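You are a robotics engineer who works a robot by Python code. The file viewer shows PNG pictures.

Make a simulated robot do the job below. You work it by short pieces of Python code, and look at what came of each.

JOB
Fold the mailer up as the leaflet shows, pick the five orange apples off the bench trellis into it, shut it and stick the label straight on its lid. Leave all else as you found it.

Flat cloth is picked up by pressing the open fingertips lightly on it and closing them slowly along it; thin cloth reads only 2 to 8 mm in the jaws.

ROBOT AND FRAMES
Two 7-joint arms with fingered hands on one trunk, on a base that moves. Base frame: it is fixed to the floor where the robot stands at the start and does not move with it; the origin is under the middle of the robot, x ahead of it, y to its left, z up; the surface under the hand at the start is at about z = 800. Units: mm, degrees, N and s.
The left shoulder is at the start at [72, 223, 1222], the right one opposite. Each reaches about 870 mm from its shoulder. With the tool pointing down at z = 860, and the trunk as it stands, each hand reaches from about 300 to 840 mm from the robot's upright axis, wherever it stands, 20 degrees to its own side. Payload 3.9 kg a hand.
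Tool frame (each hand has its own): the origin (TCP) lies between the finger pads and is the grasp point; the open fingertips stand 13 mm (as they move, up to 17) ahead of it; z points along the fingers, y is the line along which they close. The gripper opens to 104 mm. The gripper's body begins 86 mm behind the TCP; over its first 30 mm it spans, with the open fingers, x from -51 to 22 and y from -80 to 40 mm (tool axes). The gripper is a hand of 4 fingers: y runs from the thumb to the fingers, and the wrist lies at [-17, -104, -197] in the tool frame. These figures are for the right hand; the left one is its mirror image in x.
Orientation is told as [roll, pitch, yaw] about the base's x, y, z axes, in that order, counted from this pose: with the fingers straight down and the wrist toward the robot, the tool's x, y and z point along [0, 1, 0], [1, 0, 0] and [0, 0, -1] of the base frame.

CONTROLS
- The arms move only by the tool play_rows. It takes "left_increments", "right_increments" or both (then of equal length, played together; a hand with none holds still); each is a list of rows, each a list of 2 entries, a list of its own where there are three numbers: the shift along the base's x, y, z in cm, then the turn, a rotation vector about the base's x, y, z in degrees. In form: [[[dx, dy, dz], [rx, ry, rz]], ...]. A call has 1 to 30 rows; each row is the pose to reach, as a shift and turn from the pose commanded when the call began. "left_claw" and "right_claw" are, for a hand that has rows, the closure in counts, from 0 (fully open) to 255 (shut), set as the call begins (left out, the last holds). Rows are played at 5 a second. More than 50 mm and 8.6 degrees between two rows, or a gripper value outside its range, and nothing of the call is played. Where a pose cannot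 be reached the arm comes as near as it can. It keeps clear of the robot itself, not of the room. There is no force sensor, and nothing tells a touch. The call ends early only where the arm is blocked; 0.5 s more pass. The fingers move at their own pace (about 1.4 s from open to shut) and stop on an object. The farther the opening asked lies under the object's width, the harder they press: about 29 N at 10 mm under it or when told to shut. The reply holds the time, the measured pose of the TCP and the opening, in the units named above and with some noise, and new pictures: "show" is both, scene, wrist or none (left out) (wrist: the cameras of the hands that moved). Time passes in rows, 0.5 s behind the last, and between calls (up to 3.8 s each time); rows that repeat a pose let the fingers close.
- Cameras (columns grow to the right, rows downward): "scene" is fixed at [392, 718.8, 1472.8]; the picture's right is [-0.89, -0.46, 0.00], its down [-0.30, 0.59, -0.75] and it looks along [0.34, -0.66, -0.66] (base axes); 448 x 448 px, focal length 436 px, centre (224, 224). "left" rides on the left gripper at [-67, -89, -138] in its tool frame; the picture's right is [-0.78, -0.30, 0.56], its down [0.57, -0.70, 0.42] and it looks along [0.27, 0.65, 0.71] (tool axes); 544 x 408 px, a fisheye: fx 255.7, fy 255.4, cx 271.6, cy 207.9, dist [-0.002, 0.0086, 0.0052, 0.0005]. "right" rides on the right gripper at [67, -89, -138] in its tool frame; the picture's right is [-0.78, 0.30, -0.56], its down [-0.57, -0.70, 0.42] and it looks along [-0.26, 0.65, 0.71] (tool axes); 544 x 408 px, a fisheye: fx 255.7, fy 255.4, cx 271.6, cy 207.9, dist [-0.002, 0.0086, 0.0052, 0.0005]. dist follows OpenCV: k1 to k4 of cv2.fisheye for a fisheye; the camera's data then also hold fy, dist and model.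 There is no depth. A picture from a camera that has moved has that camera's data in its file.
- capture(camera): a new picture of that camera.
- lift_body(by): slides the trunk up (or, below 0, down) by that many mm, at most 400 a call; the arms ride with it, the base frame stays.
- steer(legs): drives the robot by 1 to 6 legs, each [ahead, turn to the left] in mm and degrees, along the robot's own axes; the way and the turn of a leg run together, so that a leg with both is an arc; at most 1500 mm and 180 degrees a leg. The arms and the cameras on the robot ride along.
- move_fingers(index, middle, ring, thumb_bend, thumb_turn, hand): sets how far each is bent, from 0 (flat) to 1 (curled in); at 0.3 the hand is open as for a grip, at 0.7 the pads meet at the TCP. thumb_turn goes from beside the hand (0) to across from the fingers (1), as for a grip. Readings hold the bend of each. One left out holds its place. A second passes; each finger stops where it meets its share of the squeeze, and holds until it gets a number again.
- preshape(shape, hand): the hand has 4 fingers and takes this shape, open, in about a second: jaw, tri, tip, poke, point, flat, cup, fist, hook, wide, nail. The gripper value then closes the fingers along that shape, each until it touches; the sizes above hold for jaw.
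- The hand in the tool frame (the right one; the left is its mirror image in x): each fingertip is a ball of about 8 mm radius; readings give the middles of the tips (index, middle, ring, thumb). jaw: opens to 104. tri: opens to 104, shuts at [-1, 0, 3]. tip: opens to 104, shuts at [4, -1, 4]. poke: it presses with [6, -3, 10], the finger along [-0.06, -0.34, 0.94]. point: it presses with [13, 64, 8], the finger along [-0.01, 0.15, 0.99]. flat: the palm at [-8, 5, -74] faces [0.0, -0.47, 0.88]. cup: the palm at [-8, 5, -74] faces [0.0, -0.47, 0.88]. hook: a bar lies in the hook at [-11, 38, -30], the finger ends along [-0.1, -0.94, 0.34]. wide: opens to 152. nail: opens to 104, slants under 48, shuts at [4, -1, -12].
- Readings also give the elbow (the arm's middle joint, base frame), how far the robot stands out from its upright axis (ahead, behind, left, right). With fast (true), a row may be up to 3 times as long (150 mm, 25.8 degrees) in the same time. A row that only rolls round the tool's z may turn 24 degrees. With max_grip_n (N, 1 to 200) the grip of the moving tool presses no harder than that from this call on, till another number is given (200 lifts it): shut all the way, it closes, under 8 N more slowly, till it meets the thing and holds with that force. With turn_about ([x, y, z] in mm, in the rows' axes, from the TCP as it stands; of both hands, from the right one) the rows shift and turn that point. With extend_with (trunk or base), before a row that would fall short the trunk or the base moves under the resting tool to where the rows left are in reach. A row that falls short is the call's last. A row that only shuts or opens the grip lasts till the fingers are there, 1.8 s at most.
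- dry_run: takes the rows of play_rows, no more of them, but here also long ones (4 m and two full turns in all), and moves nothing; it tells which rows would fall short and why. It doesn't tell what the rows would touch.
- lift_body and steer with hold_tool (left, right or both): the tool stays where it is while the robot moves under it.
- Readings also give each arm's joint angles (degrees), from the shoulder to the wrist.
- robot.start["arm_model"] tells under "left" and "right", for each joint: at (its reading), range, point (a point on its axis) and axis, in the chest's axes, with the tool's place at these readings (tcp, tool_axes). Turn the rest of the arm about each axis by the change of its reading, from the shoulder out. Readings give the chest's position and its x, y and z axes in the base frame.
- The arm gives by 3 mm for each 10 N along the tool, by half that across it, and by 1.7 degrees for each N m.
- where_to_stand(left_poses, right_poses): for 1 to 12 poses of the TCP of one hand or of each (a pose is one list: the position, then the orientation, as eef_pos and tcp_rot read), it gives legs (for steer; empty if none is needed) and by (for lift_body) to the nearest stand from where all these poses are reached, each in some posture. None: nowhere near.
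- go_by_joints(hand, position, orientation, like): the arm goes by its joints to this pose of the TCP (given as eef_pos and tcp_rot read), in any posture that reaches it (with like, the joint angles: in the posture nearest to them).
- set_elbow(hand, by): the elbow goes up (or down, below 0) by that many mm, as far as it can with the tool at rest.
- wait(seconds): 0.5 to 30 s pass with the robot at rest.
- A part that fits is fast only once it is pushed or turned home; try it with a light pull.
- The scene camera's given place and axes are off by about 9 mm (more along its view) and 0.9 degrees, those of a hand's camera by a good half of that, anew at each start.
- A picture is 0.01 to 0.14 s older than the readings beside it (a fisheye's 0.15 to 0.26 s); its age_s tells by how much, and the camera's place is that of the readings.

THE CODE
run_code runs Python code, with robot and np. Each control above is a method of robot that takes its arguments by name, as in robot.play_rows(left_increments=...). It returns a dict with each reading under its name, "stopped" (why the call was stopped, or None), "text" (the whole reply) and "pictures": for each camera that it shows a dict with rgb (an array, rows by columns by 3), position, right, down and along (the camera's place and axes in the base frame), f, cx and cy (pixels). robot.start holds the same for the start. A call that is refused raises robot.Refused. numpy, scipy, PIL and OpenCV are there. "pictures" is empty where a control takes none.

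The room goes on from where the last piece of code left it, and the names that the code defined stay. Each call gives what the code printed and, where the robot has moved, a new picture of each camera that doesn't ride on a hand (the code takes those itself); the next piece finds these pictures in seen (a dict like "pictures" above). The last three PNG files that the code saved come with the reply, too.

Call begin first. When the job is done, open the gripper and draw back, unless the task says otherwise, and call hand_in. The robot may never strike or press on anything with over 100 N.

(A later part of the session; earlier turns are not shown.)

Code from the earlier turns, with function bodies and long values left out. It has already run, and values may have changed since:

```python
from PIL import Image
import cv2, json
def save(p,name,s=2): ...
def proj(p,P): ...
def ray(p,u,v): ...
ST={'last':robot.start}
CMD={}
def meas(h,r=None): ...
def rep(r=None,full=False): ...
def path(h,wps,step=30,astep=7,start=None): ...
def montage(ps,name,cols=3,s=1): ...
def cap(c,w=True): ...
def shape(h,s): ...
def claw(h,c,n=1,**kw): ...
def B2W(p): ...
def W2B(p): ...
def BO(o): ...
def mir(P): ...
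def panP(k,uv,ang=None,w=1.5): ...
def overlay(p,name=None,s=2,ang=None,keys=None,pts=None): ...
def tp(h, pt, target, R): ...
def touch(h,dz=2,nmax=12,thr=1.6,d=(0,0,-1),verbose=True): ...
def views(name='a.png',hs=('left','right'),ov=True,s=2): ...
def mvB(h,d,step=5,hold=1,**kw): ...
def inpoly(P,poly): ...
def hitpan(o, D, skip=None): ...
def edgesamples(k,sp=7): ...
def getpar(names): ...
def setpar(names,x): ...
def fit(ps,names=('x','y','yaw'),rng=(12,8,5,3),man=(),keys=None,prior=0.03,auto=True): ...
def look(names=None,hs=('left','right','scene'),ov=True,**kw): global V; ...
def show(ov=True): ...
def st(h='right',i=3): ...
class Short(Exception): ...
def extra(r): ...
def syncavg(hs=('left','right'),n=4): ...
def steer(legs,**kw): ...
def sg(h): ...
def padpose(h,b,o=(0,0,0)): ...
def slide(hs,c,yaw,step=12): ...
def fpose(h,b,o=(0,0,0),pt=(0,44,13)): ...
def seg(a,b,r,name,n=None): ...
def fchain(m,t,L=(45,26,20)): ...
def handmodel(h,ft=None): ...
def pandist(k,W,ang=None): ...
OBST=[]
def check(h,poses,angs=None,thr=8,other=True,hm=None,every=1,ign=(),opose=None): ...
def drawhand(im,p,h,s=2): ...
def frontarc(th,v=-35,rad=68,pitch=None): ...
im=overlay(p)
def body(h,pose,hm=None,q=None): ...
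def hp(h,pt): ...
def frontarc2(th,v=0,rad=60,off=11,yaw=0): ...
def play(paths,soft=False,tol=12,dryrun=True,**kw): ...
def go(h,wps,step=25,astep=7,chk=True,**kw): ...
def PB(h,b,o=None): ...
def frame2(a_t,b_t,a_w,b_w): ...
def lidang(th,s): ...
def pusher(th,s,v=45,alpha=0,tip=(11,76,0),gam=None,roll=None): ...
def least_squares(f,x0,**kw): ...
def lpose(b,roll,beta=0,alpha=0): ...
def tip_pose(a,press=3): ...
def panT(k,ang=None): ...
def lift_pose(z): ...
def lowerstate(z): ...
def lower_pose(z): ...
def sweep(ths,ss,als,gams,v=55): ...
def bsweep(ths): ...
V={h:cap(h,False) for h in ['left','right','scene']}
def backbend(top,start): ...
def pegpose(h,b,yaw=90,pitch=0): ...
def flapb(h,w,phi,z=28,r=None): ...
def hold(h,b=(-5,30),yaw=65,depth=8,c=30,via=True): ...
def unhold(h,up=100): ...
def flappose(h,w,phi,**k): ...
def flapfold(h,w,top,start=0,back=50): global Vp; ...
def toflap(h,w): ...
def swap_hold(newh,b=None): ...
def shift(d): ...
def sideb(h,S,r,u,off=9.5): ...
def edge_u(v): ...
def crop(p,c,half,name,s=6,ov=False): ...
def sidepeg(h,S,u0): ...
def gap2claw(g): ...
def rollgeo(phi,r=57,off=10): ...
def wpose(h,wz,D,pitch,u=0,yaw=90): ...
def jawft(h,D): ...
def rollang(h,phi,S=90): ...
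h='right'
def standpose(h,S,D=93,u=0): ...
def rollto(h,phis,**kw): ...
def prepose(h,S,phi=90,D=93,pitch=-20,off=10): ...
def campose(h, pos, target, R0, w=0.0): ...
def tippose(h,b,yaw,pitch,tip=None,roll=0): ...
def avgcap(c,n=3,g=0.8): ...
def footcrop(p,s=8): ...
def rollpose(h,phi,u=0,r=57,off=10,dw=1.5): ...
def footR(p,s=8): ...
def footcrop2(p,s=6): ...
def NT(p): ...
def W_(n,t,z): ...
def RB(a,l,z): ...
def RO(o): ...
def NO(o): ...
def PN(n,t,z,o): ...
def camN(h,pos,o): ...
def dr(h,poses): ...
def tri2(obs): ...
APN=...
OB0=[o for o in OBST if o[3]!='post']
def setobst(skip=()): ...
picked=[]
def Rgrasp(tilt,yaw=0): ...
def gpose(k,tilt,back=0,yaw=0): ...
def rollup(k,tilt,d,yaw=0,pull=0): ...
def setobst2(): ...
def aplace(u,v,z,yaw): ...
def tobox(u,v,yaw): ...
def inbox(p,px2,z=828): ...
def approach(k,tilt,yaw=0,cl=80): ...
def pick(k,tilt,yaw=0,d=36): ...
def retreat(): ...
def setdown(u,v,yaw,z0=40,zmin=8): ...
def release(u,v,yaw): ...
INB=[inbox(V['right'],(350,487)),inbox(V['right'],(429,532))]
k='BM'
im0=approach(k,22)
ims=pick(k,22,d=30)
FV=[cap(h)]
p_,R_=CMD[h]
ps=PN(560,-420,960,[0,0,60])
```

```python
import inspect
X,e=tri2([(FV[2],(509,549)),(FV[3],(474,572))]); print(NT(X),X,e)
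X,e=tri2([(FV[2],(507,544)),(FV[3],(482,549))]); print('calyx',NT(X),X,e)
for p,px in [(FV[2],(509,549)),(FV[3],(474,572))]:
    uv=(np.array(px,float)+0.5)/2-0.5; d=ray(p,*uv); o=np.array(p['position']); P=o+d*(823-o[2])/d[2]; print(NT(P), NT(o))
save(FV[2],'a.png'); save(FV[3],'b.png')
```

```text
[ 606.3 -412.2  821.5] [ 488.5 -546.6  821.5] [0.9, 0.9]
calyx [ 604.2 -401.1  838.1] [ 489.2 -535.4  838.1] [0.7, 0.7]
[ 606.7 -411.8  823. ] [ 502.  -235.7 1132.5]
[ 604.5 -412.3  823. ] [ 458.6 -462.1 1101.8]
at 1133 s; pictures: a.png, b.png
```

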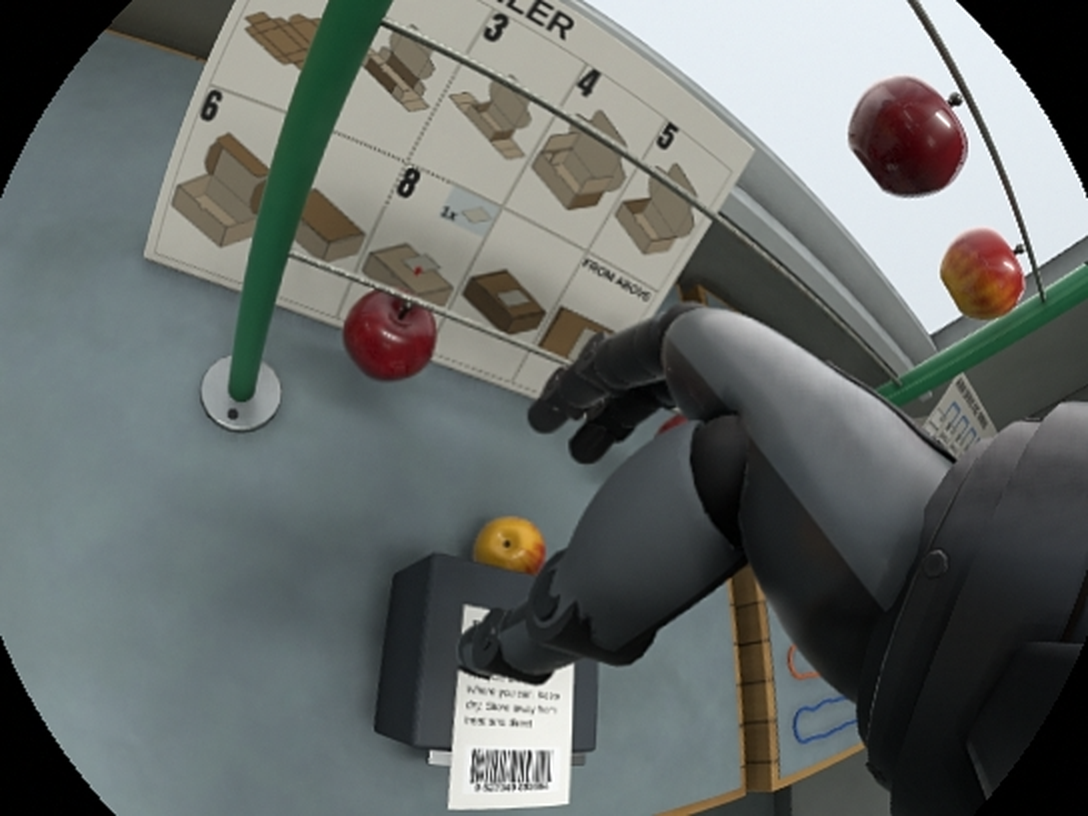

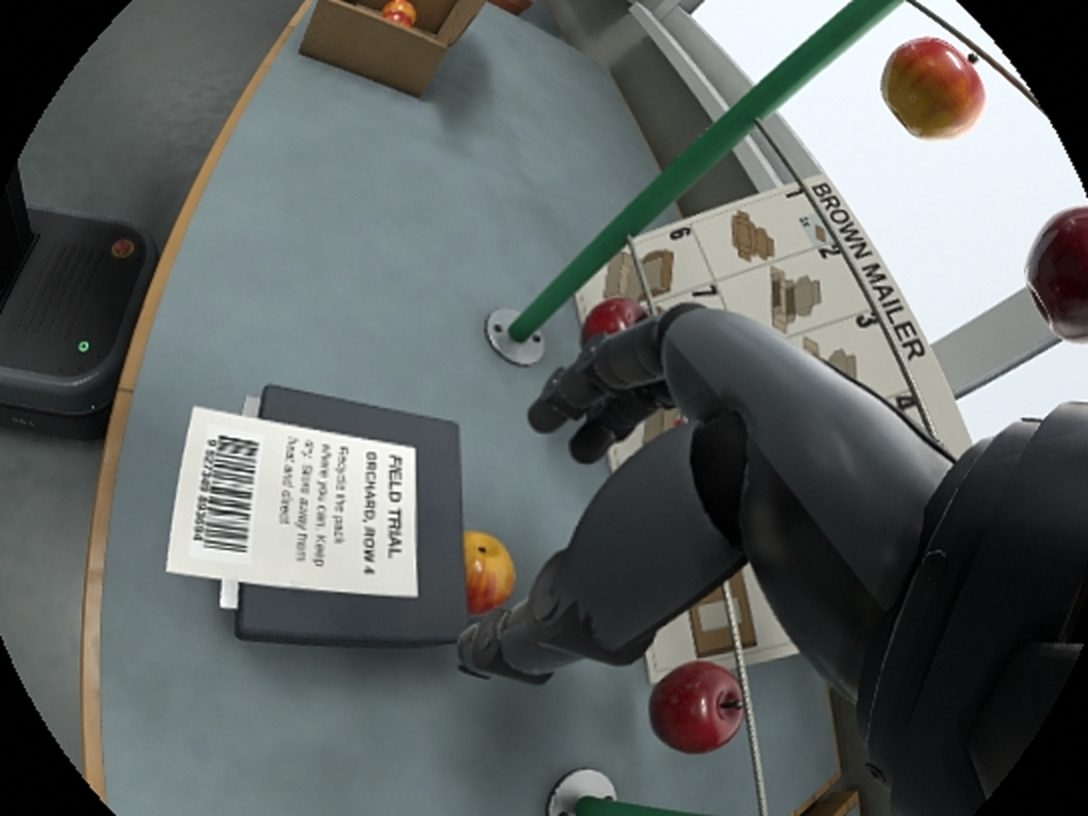

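```python
for a,b in [((437,555),(460,422)),((421,750),(267,386))]:
    X,e=tri2([(FV[2],a),(FV[3],b)]); print(np.round(NT(X),1),e)
def onzN(p,px,z):
    uv=(np.array(px,float)+0.5)/2-0.5; d=ray(p,*uv); o=np.array(p['position']); return NT(o+d*(z-o[2])/d[2])
for px in [(460,422),(468,640),(267,386),(240,638),(464,530)]: print(px,np.round(onzN(FV[3],px,872),1))
shape(h,'jaw')
for c in (80,100,115,130):
    claw(h,c,4); print(c,ST['last']['right_finger_gap'],ST['last']['right_fingertips'],ST['last']['right_bend'])
claw(h,90,3)
```

```text
[ 577.4 -337.4  873.1] [0.1, 0.1]
[ 470.1 -335.2  874. ] [0.3, 0.3]
(460, 422) [ 578.1 -336.8  872. ]
(468, 640) [ 571.5 -455.4  872. ]
(267, 386) [ 470.4 -334.1  872. ]
(240, 638) [ 464.7 -453.4  872. ]
(464, 530) [ 575.4 -399.   872. ]
80 70.9 [[11.1, 43.5, 3.5], [-11.0, 43.1, 3.0], [-33.4, 44.3, -0.4], [-0.2, -44.0, 3.0]] [0.42, 0.43, 0.42, 0.43, 0.99]
100 63.4 [[10.4, 38.8, 4.1], [-11.1, 40.1, 4.1], [-32.9, 40.8, -0.6], [-0.2, -39.5, 3.5]] [0.45, 0.45, 0.45, 0.46, 0.99]
115 57.3 [[10.2, 35.9, 3.8], [-11.0, 37.3, 4.4], [-32.8, 35.8, -0.1], [-0.1, -37.2, 3.2]] [0.48, 0.47, 0.48, 0.48, 1.0]
130 50.5 [[10.3, 33.5, 4.1], [-11.1, 33.5, 3.7], [-32.6, 33.7, -0.2], [0.2, -33.1, 3.1]] [0.5, 0.5, 0.5, 0.51, 1.0]
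at 1141 s; pictures: scene
```

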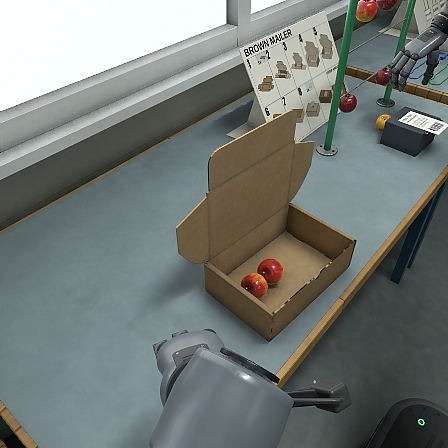

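```python
FA=np.array([606.,-412,822.5])
def setobst3():
    setobst(picked)
    OBST[:]=[o for o in OBST if o[3]!='disp']
    for t in np.arange(-341,-453,-8):
        nb=578+(t+337)*0.055
        for z in (868,850,830,810): OBST.append((W_(470,t,z),W_(nb-4,t,z),4,'disp'))
setobst3()
AC=np.array([-2.,0,-6])
def fpick(dz,yaw=80): return tp(h,AC,W_(*(FA+[0,0,dz])),NO([0,0,yaw]))
w=path(h,[fpick(120),fpick(60),fpick(0)],10,5); check(h,w); print(dr(h,w[:30]))
go(h,[fpick(120),fpick(70)],step=15,astep=5)
p=cap(h); im=cv2.resize(p['rgb'],None,fx=2,fy=2,interpolation=cv2.INTER_CUBIC)
def circ(im,p,P,r=25.5,s=2,col=(0,255,0)):
    a=P-p['position']; d=np.linalg.norm(a); a=a/d; e1=np.cross(a,[0,0,1.]); e1/=np.linalg.norm(e1); e2=np.cross(a,e1)
    for th in np.arange(0,360,12):
        uv=proj(p,(P+r*d/np.sqrt(d*d-r*r)*(np.cos(np.radians(th))*e1+np.sin(np.radians(th))*e2))[None])[0]
        cv2.circle(im,(int((uv[0]+0.5)*s),int((uv[1]+0.5)*s)),1,col,-1)
circ(im,p,W_(*FA)); Image.fromarray(im).save('a.png'); FV.append(p); rep(full=True)
```

```text
check right 18 {'IK': (-57.8, 17), 'apTR/wrist': (7.4, 5), 'wire950/ring2': (22.5, 6), 'apTm/fore': (19.4, 8), 'wire950/ring1': (21.8, 8), 'wire1069/wrist': (24.3, 10), 'apTm/wrist': (21.0, 10), 'disp/indextip': (16.1, 13), 'disp/thumbtip': (18.2, 17), 'wire950/palm': (22.4, 12), 'disp/index2': (16.4, 17), 'disp/index3': (16.3, 16), 'disp/thumb2': (17.4, 14), 'disp/thumb1': (14.9, 15), 'disp/thumb0': (8.7, 17), 'disp/index1': (15.6, 17), 'table/indextip': (4.7, 17), 'table/middletip': (4.9, 17), 'table/thumbtip': (5.8, 17), 'apBr/flange': (23.7, 17)} q [  57.   50.  -27.   17.   90.  -92. -111.]
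right hand would fall short: row 2, 3, 4, 5, 6, 7, 8, 9, 10, 11, 12, 13, 14, 15, 16, 17, 18 (row 2: the arm is stretched; short by 5.0 mm and 2.0 degrees; no clear posture reaches the last pose from here; it does with the base 200
check right 8 {'IK': (-45.2, 7), 'apTR/wrist': (7.4, 3), 'wire950/ring2': (22.5, 4), 'wire950/ring1': (22.3, 5), 'apTm/fore': (24.4, 6), 'wire1069/wrist': (24.3, 7), 'disp/indextip': (19.6, 7), 'disp/thumbtip': (21.8, 7)} q [  57.   56.  -26.   25.   91.  -98. -104.]
DRY 0 right hand would fall short: row 2, 3, 4, 5, 6, 7, 8 (row 2: the arm is stretched; short by 14.0 mm and 5.0 degrees; no clear posture reaches the last pose from here; it does with the base 200.0 mm ahead and 0.0 to the left; it does with the tool turned by [-28.0, -11.0, 0.0] degrees about the base axes; with extend_with the robot looks for a place from which the rows are in reach)
right fingertips at the last pose, as now bent (base frame): [[495.0, -503.0, 883.0], [515.0, -512.0, 883.0], [535.0, -521.0, 887.0], [471.0, -584.0, 884.0]]
Traceback (most recent call last):
  File "code161", line 12, in <module>
    go(h,[fpick(120),fpick(70)],step=15,astep=5)
    ~~^^^^^^^^^^^^^^^^^^^^^^^^^^^^^^^^^^^^^^^^^^
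  File "code44", line 29, in go
    return play({h:w},**kw)
  File "code44", line 12, in play
    raise Short()
Short
at 1141 s; pictures: scene
```

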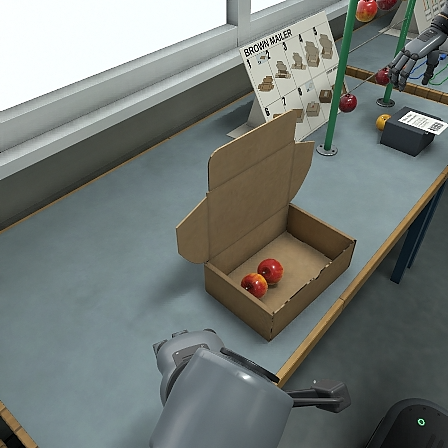

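```python
print(OB0, APN)
AC=np.array([-1.,0,-8])
for k,yaws in (('TL',(0,-8)),('TR',(-10,-18))):
  setobst(picked+[k])
  for yaw in yaws:
    for tilt in (0,10):
        w=[gpose(k,tilt,130,yaw),gpose(k,tilt,60,yaw),gpose(k,tilt,30,yaw),gpose(k,tilt,0,yaw)]+[rollup(k,tilt,x,yaw) for x in (12,24,36)]+[rollup(k,tilt,36,yaw,16)]
        print(k,yaw,tilt,end=' '); check(h,path(h,[PN(500,-300,1000,[0,0,0]),PN(500,-280,1080,[10,0,-40])],40,12)[-1:]+w)
```

```text
[(array([ 720., -280.,  800.]), array([ 882., -321., 1058.]), 5, 'leaf'), (array([ 720., -280.,  800.]), array([ 905., -320.,  800.]), 5, 'leaf'), (array([685., 740., 760.]), array([ 685.,  740., 1100.]), 60, 'seedling'), (array([1000.,  750.,  760.]), array([1000.,  750., 1200.]), 130, 'pepper')] {'TL': (678, -280, 1156), 'TR': (678, -508.5, 1156), 'ML': (678, -335, 1036), 'MR': (678, -469.5, 1036), 'BM': (678, -394.5, 916.5), 'Tm': (678, -394, 1156), 'Bl': (678, -281, 916), 'Br': (678, -509.5, 916.5)}
TL 0 0 check right 9 {'post/thumbtip': (12.6, 6), 'wire1190/indextip': (18.9, 3), 'post/thumb1': (10.6, 4), 'wire1190/index3': (12.6, 4), 'post/thumb2': (11.9, 5), 'wire1190/index2': (10.5, 7)} q [ 31.  33.  -1. 104. -11. -91. 110.]
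TL 0 10 check right 9 {'post/thumbtip': (12.6, 6), 'wire1190/indextip': (15.1, 3), 'post/thumb1': (10.5, 4), 'wire1190/index2': (9.5, 7), 'post/thumb2': (11.9, 5)} q [  36.   49.  -11.  103.    7. -100.  116.]
TL -8 0 check right 9 {'post/thumbtip': (12.5, 8), 'wire1190/indextip': (22.7, 3), 'post/thumb1': (8.3, 4), 'wire1190/index3': (12.4, 4)} q [ 34.  35.  -7. 101. -14. -97. 118.]
TL -8 10 check right 9 {'post/thumbtip': (12.7, 8), 'wire1190/indextip': (18.9, 3), 'post/thumb1': (8.3, 4), 'wire1190/index3': (13.2, 4), 'wire1190/index2': (13.9, 5), 'wire1190/thumb1': (13.8, 7)} q [  41.   49.  -17.  100.    6. -106.  124.]
TR -10 0 check right 9 {'wire1190/indextip': (23.6, 3), 'post/middle2': (8.0, 4), 'wire1190/index3': (12.5, 4), 'post/middle3': (13.4, 5), 'post/index3': (15.2, 6), 'wire1190/thumb1': (14.6, 7), 'post/indextip': (21.3, 8)} q [ 38.  39.  18.  76. -10. -72.  99.]
TR -10 10 check right 9 {'wire1190/indextip': (19.9, 3), 'post/middle2': (9.1, 4), 'wire1190/index3': (13.6, 4), 'post/index2': (13.0, 5), 'post/index3': (14.7, 6), 'wire1190/thumb1': (12.7, 7), 'post/indextip': (21.1, 8)} q [ 40.  52.   4.  72.   5. -81. 102.]
TR -18 0 check right 9 {'wire1190/thumbtip': (24.0, 3), 'post/middle3': (12.6, 4), 'wire1190/indextip': (12.3, 4), 'post/indextip': (15.7, 5), 'wire1190/thumb1': (10.9, 7)} q [ 40.  38.  15.  73. -18. -76. 107.]
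TR -18 10 check right 9 {'wire1190/thumbtip': (20.7, 3), 'post/middle3': (13.6, 4), 'wire1190/index3': (14.4, 4), 'post/indextip': (15.1, 5), 'wire1190/thumb1': (7.8, 7), 'wire1190/thumb0': (23.3, 8)} q [ 43.  51.  -0.  69.  -0. -85. 109.]
at 1141 s; pictures: none, as the robot has not moved
```

```python
k='TL'; tilt=0; yaw=-3
setobst(picked); claw(h,85,2)
w=path(h,[PN(510,-370,1000,[0,0,40]),PN(490,-300,1020,[0,0,0]),PN(500,-280,1090,[10,0,-45]),gpose(k,tilt,130,yaw),gpose(k,tilt,65,yaw)],28,7); check(h,w); play({h:w})
p=cap(h); im=cv2.resize(p['rgb'],None,fx=2,fy=2,interpolation=cv2.INTER_CUBIC); circ(im,p,W_(*APN[k])); Image.fromarray(im).save('a.png'); rep()
```

```text
check right 33 {} q [ 10.  32.  -3. 113. -38. -62. 149.]
Traceback (most recent call last):
  File "code163", line 4, in <module>
    p=cap(h); im=cv2.resize(p['rgb'],None,fx=2,fy=2,interpolation=cv2.INTER_CUBIC); circ(im,p,W_(*APN[k])); Image.fromarray(im).save('a.png'); rep()
                                                                                    ^^^^
NameError: name 'circ' is not defined
at 1150 s; pictures: scene
```

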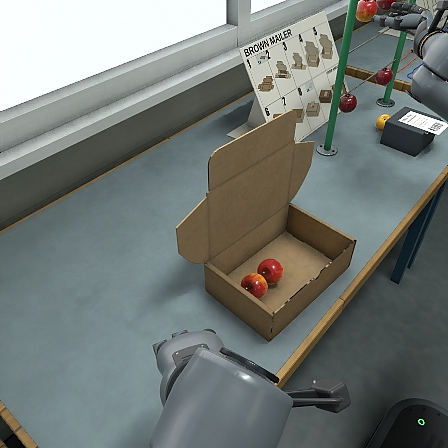

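```python
def circ(im,p,P,r=25.5,s=2,col=(0,255,0)):
    a=P-p['position']; d=np.linalg.norm(a); a=a/d; e1=np.cross(a,[0,0,1.]); e1/=np.linalg.norm(e1); e2=np.cross(a,e1)
    for th in np.arange(0,360,12):
        uv=proj(p,(P+r*d/np.sqrt(d*d-r*r)*(np.cos(np.radians(th))*e1+np.sin(np.radians(th))*e2))[None])[0]
        cv2.circle(im,(int((uv[0]+0.5)*s),int((uv[1]+0.5)*s)),1,col,-1)
def shot(Ps=(),name='a.png',hh=None):
    p=cap(hh or h); im=cv2.resize(p['rgb'],None,fx=2,fy=2,interpolation=cv2.INTER_CUBIC)
    for P in Ps: circ(im,p,P)
    if name: Image.fromarray(im).save(name)
    return p,im
p1,_=shot([W_(*APN[k])]); rep()
```

```text
left [514.6 519.3 999.4] [  0.   -0.1 -44. ] gap 92.1 err [-0.4  1.3 -0.1] [-0. -0.  0.]
right [ 537.9 -418.2 1156.6] [  90.2    0.1 -107.1] gap 69.1 err [ 2.3  0.8 -0.4] [ 0.  -0.2 -0.1]
t 1150.1 base [35.0, 147.0, -14.0] chest [31.7, 144.5, 1188.9] stopped None
at 1150 s; pictures: scene, a.png
```

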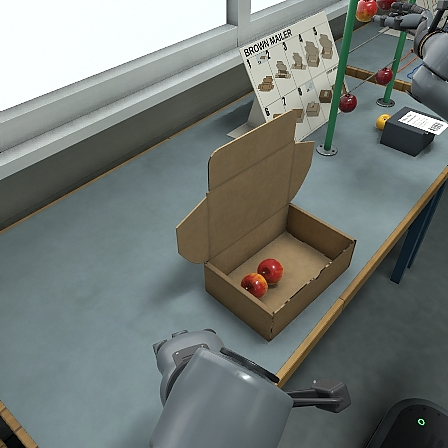

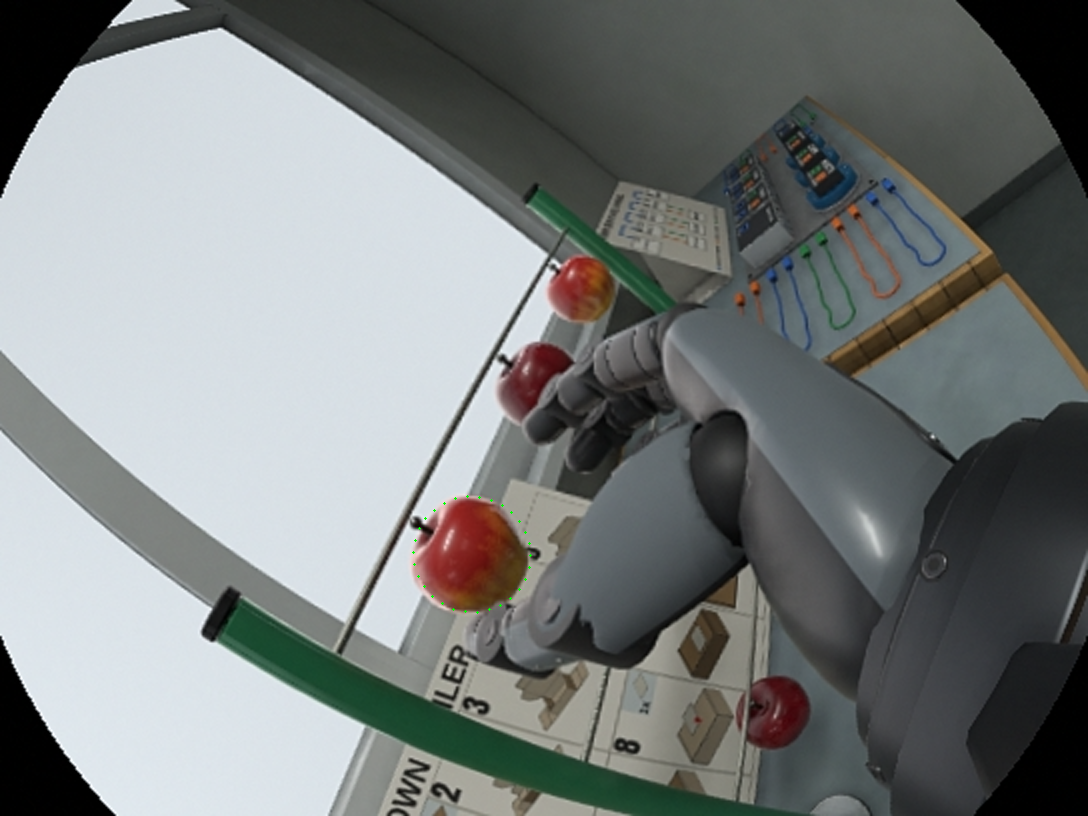

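```python
setobst(picked+[k]); go(h,[gpose(k,tilt,0,yaw)],step=8)
def cim(P=None):
    p=cap(h); im=cv2.resize(p['rgb'],None,fx=3,fy=3,interpolation=cv2.INTER_CUBIC)
    if P is not None: circ(im,p,P,s=3)
    return im[3*150:3*370,3*180:3*400]
ims=[cim(W_(*APN[k]))]
claw(h,122,4,max_grip_n=18); print(ST['last']['right_finger_gap'],ST['last']['right_fingertips'])
ims.append(cim(W_(*APN[k])))
Image.fromarray(np.hstack(ims)).save('a.png'); rep()
m=meas(h); print('apple in tool',m[1].T@(W_(*APN[k])-m[0]))
```

```text
check right 9 {'post/thumbtip': (12.7, 5), 'wire1190/indextip': (12.2, 7), 'post/thumb2': (12.0, 6), 'post/thumb1': (9.2, 8), 'wire1190/index3': (12.5, 8)} q [ 21.  30.  -4.  98. -40. -59. 151.]
53.7 [[9.6, 34.7, 4.4], [-10.9, 35.2, 4.3], [-32.7, 35.1, 0.7], [0.3, -36.3, 2.8]]
left [514.6 519.3 999.4] [  0.   -0.1 -44. ] gap 92.1 err [-0.4  1.3 -0.1] [-0. -0.  0.]
right [ 599.  -437.5 1155.6] [  90.2    0.1 -107.1] gap 53.8 err [ 1.2  0.5 -1.4] [ 0.  -0.2 -0.1]
t 1154.9 base [35.0, 147.1, -14.0] chest [31.7, 144.5, 1189.3] stopped None
apple in tool [ 0.4  0.9 -9. ]
at 1155 s; pictures: scene, a.png
```

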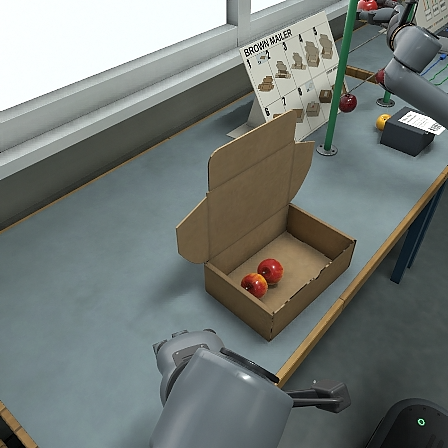

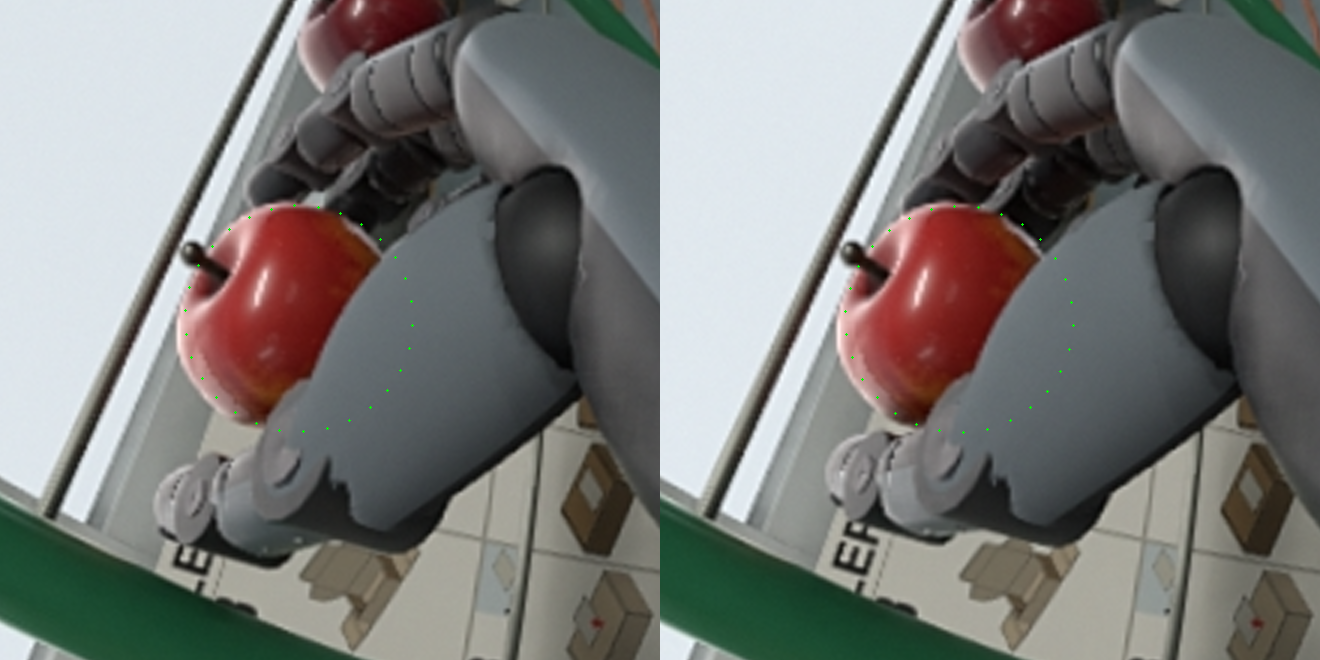

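```python
def closeto(cs,P=None,thr=2.8):
    ims=[]
    for c in cs:
        claw(h,c,3); rs=[robot.wait(seconds=0.5) for i in range(2)]; ST['last']=rs[-1]
        g=np.mean([r['right_finger_gap'] for r in rs]); free=np.interp(c,[100,115,130,150,200],[63.4,57.0,50.7,42.5,21])
        print(c,'gap',round(g,1),'free',round(free,1),np.round(np.mean([r['right_fingertips'] for r in rs],0),1).tolist())
        ims.append(cim(P))
        if g-free>thr: break
    return ims
ims=closeto((132,140,148),W_(*APN[k]))
Image.fromarray(np.hstack(ims)).save('a.png'); rep()
```

```text
132 gap 49.4 free 49.9 [[10.3, 32.0, 4.3], [-11.5, 32.5, 3.1], [-32.1, 32.4, 0.3], [0.0, -33.7, 3.1]]
140 gap 47.1 free 46.6 [[10.3, 31.0, 4.0], [-10.5, 31.2, 3.9], [-32.1, 31.0, -0.4], [-0.3, -31.8, 2.4]]
148 gap 43.1 free 43.3 [[9.0, 29.4, 3.8], [-10.6, 29.0, 4.4], [-33.1, 30.2, 0.1], [-0.5, -31.1, 3.4]]
left [514.6 519.3 999.4] [  0.   -0.1 -44. ] gap 92.1 err [-0.4  1.3 -0.1] [-0. -0.  0.]
right [ 599.  -437.5 1155.5] [  90.2    0.1 -107.1] gap 43.1 err [ 1.2  0.5 -1.5] [ 0.  -0.2 -0.1]
t 1162.1 base [35.0, 147.1, -14.0] chest [31.7, 144.5, 1189.3] stopped None
at 1162 s; pictures: scene, a.png
```

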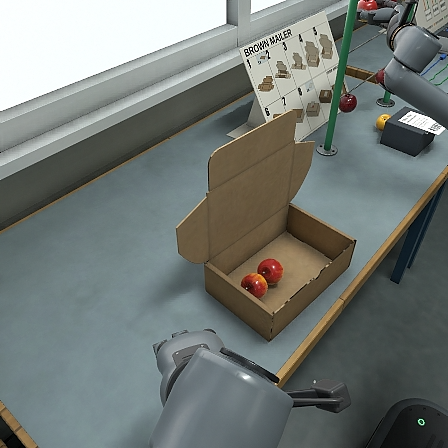

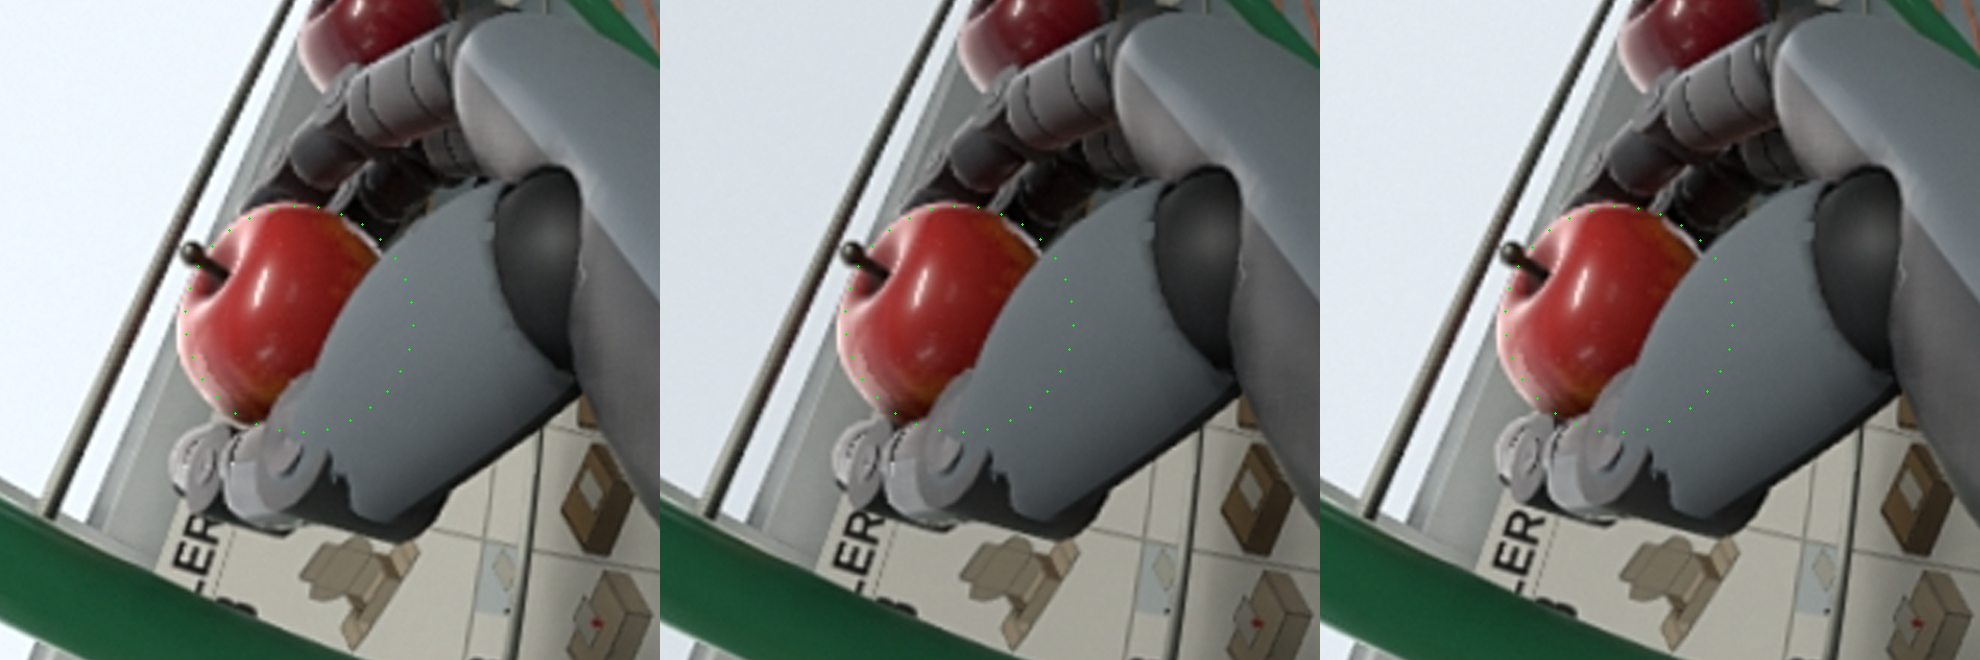

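```python
ims=closeto((156,164),W_(*APN[k]),thr=2.5)
Image.fromarray(np.hstack(ims)).save('a.png'); rep()
```

```text
156 gap 39.3 free 39.9 [[9.1, 27.5, 3.8], [-9.7, 27.7, 3.8], [-32.0, 27.8, 0.5], [0.0, -29.0, 3.6]]
164 gap 38.3 free 36.5 [[9.2, 25.5, 4.3], [-10.8, 26.8, 3.6], [-31.5, 26.0, -0.7], [0.5, -27.0, 2.7]]
left [514.6 519.3 999.4] [  0.   -0.1 -44. ] gap 92.1 err [-0.4  1.3 -0.1] [-0. -0.  0.]
right [ 599.  -437.5 1155.6] [  90.2    0.1 -107.1] gap 38.3 err [ 1.2  0.5 -1.4] [ 0.  -0.2 -0.1]
t 1167.5 base [35.0, 147.1, -14.0] chest [31.7, 144.5, 1189.3] stopped None
at 1168 s; pictures: scene, a.png
```

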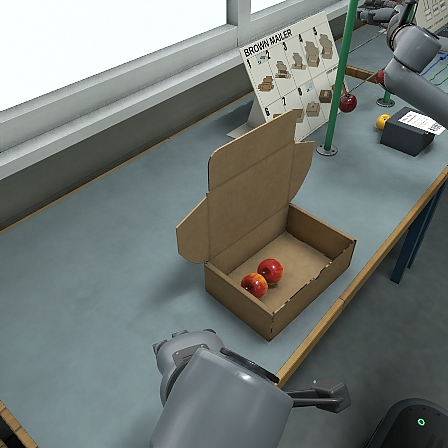

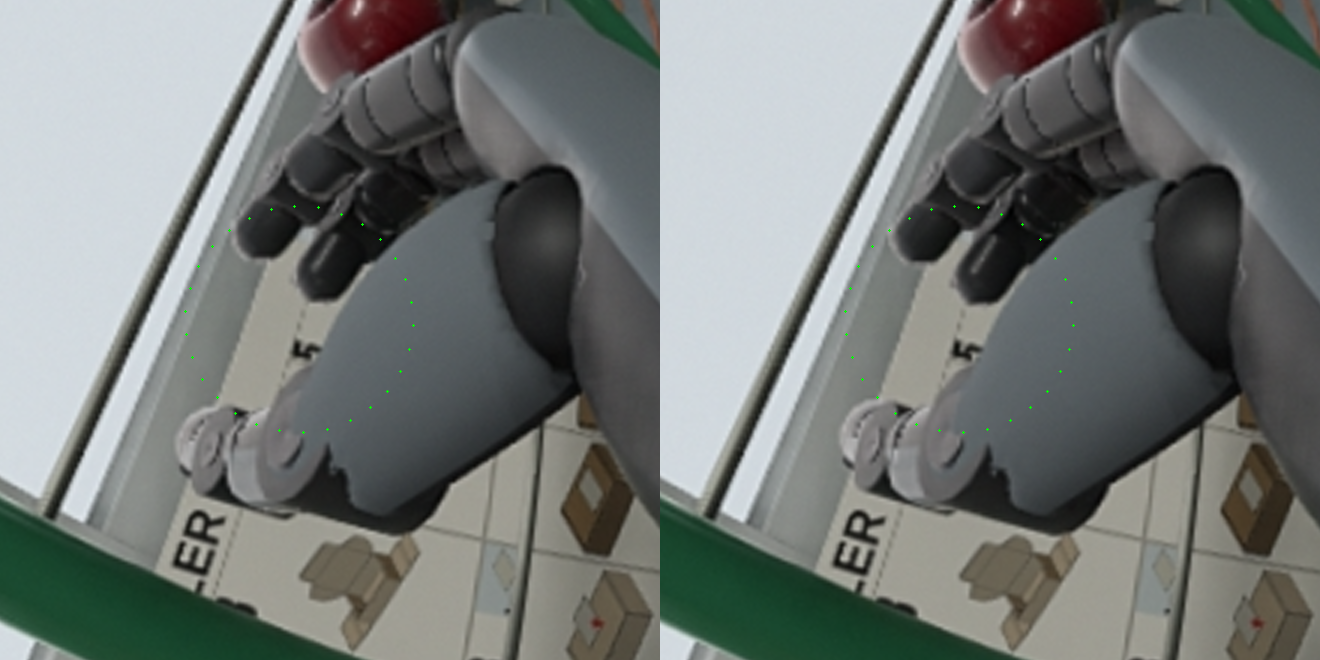

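```python
p2,_=shot([],'a.png'); s=avgcap('scene',3); im=cv2.resize(s['rgb'],None,fx=2.5,fy=2.5,interpolation=cv2.INTER_CUBIC); Image.fromarray(im).save('b.png')
crop(s,(375,75),75,'c.png',s=7)
```

```text
at 1174 s; pictures: scene, a.png, b.png, c.png
```

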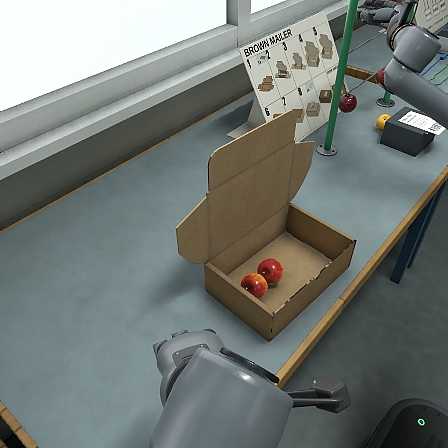

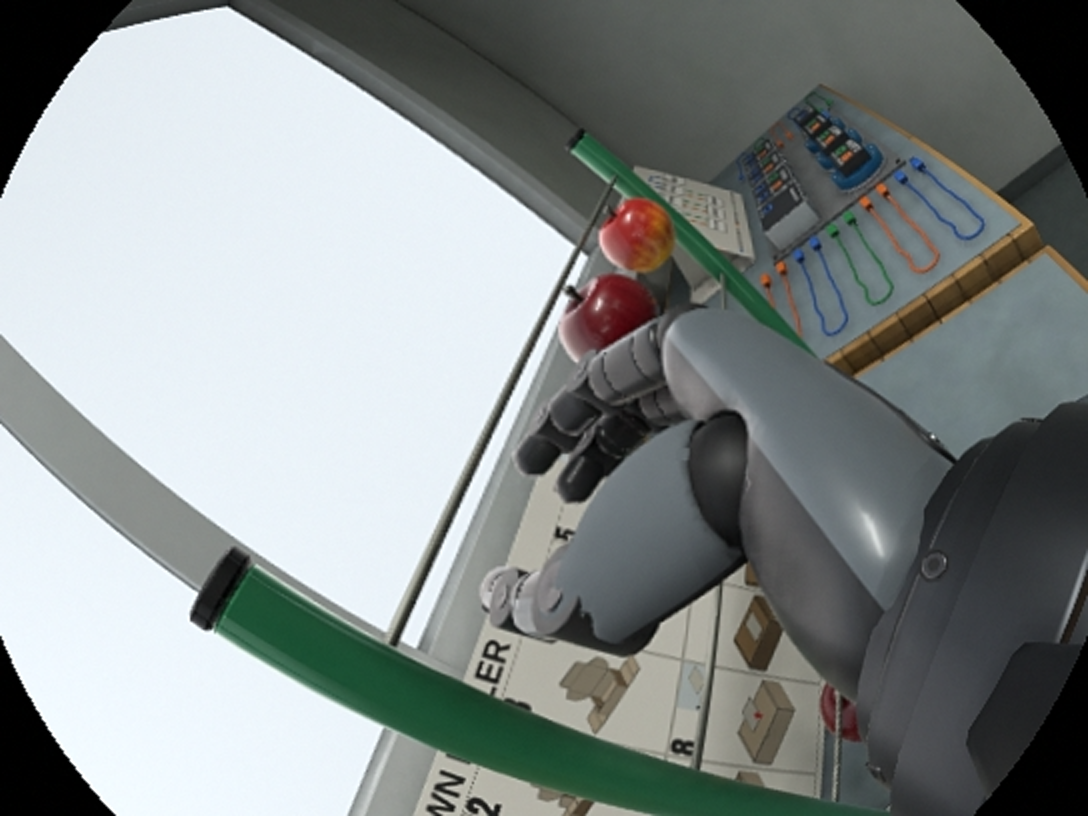

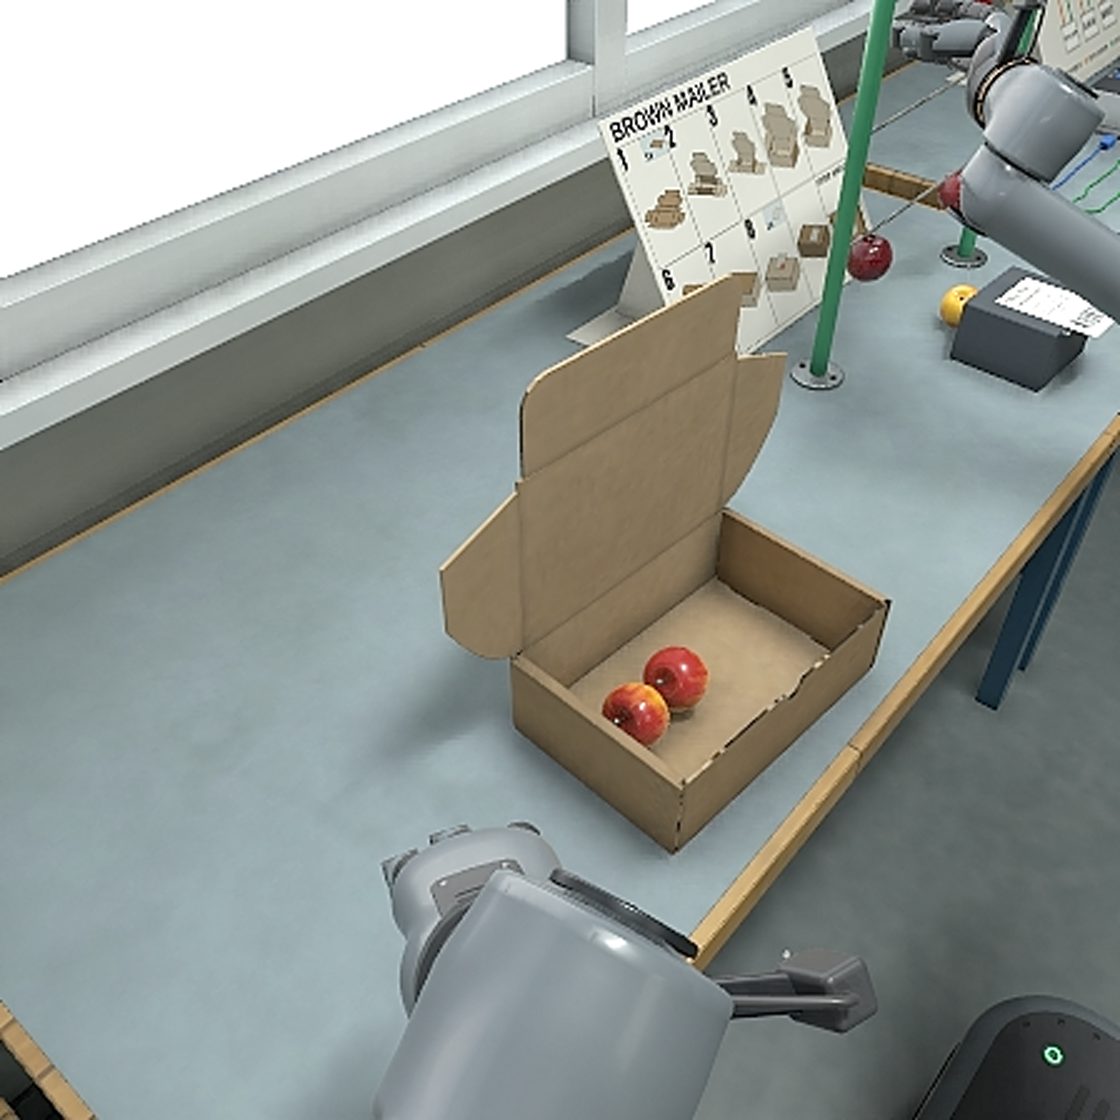

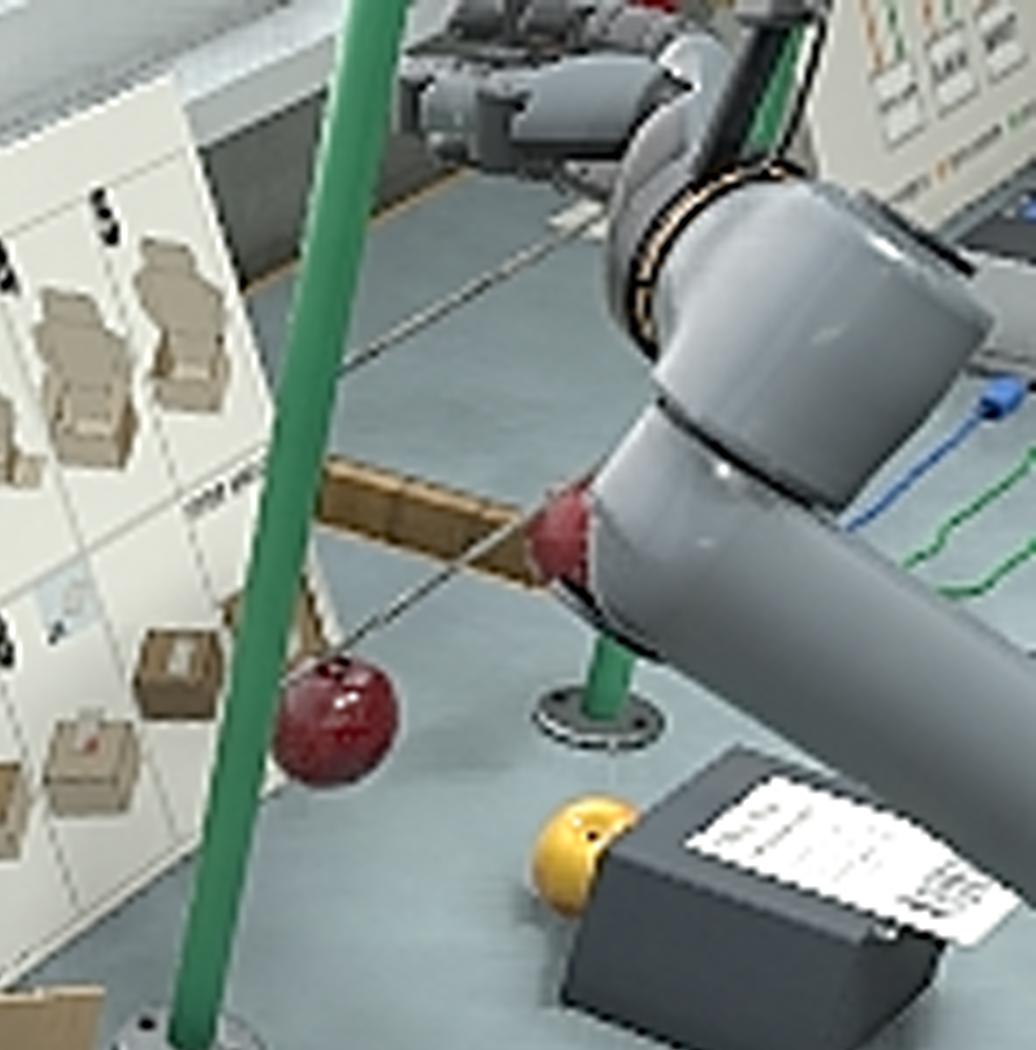

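```python
picked.append('TL'); setobst(picked)
claw(h,100,2)
w=path(h,[gpose(k,tilt,65,yaw),gpose(k,tilt,130,yaw),PN(500,-280,1090,[10,0,-45]),PN(470,-250,1030,[0,0,0])],28,7); check(h,w); play({h:w})
p3,_=shot([],'a.png'); p4,_=shot([],'b.png',hh='left')
```

```text
check right 27 {'post/thumbtip': (14.6, 0), 'wire1190/indextip': (16.0, 0)} q [-12.  67.  22. 132.  62. -79.  28.]
at 1185 s; pictures: scene, a.png, b.png
```

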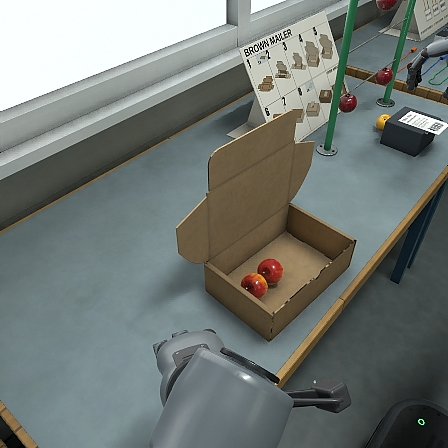

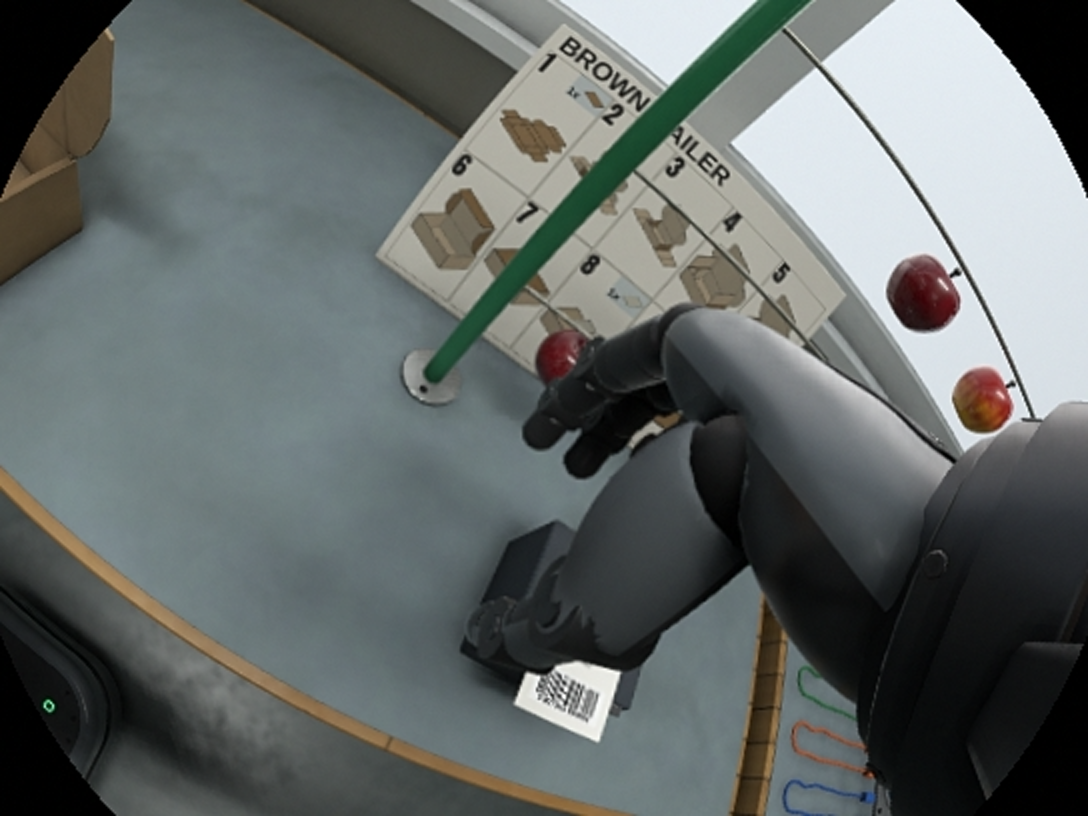

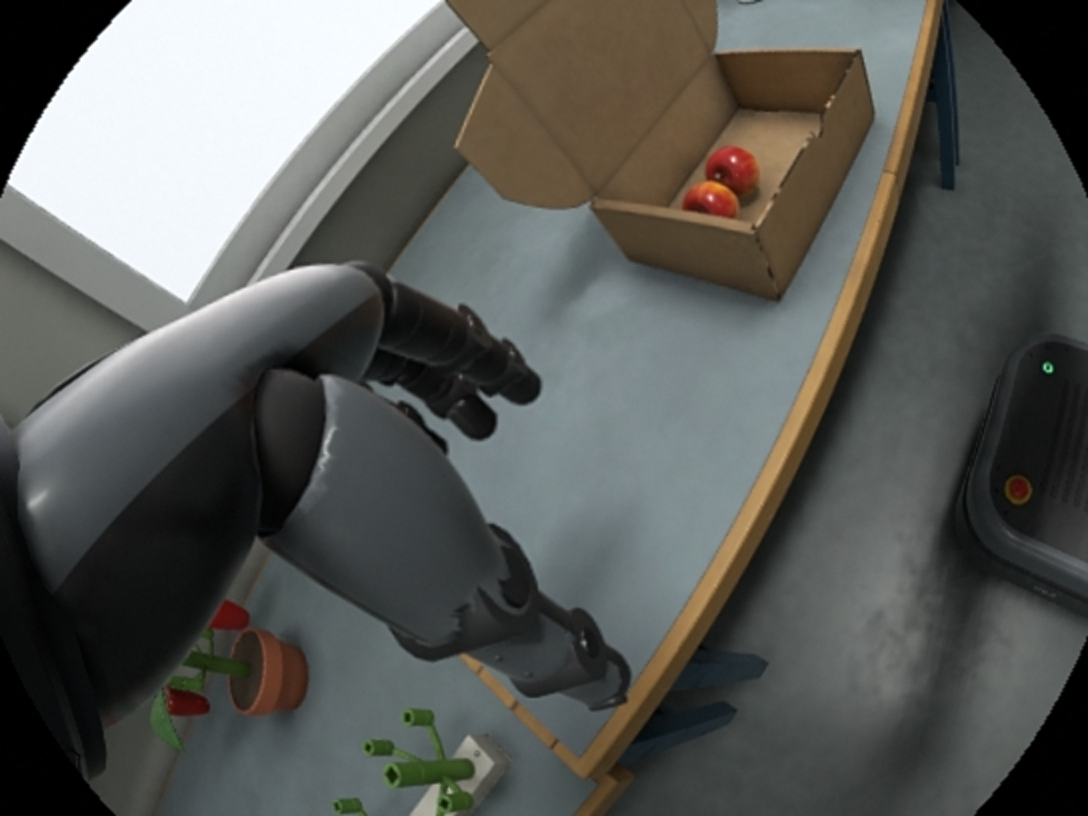

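```python
SV=[]
for wps in ([PN(430,-300,1030,[0,0,-50])],[PN(250,-420,1000,[0,0,-90])],[PN(150,-420,980,[0,0,-140])]):
    w=path(h,wps,30,8); check(h,w); 
    if play({h:w},soft=True): SV.append(shot([],None))
for i,(p,im) in enumerate(SV): Image.fromarray(im).save('abc'[i]+'.png')
```

```text
check right 7 {} q [ -14.   69.   19.  137.   42. -101.   76.]
check right 8 {} q [ -38.   47.   40.  141.   28. -112.   83.]
check right 7 {'IK': (-28.8, 6)} q [ -64.   52.   50.  141.   51. -113.  136.]
DRY 0 right hand would fall short: row 6, 7 (row 6: joint 1, 6 at its end (1 is at the shoulder); short by 4.0 mm and 2.0 degrees; another posture of the arm reaches the last pose; with extend_with the robot looks for a place from which the rows are in reach)
right fingertips at the last pose, as now bent (base frame): [[15.0, -469.0, 976.0], [6.0, -450.0, 976.0], [-5.0, -431.0, 980.0], [83.0, -425.0, 978.0]]
at 1190 s; pictures: scene, a.png, b.png
```

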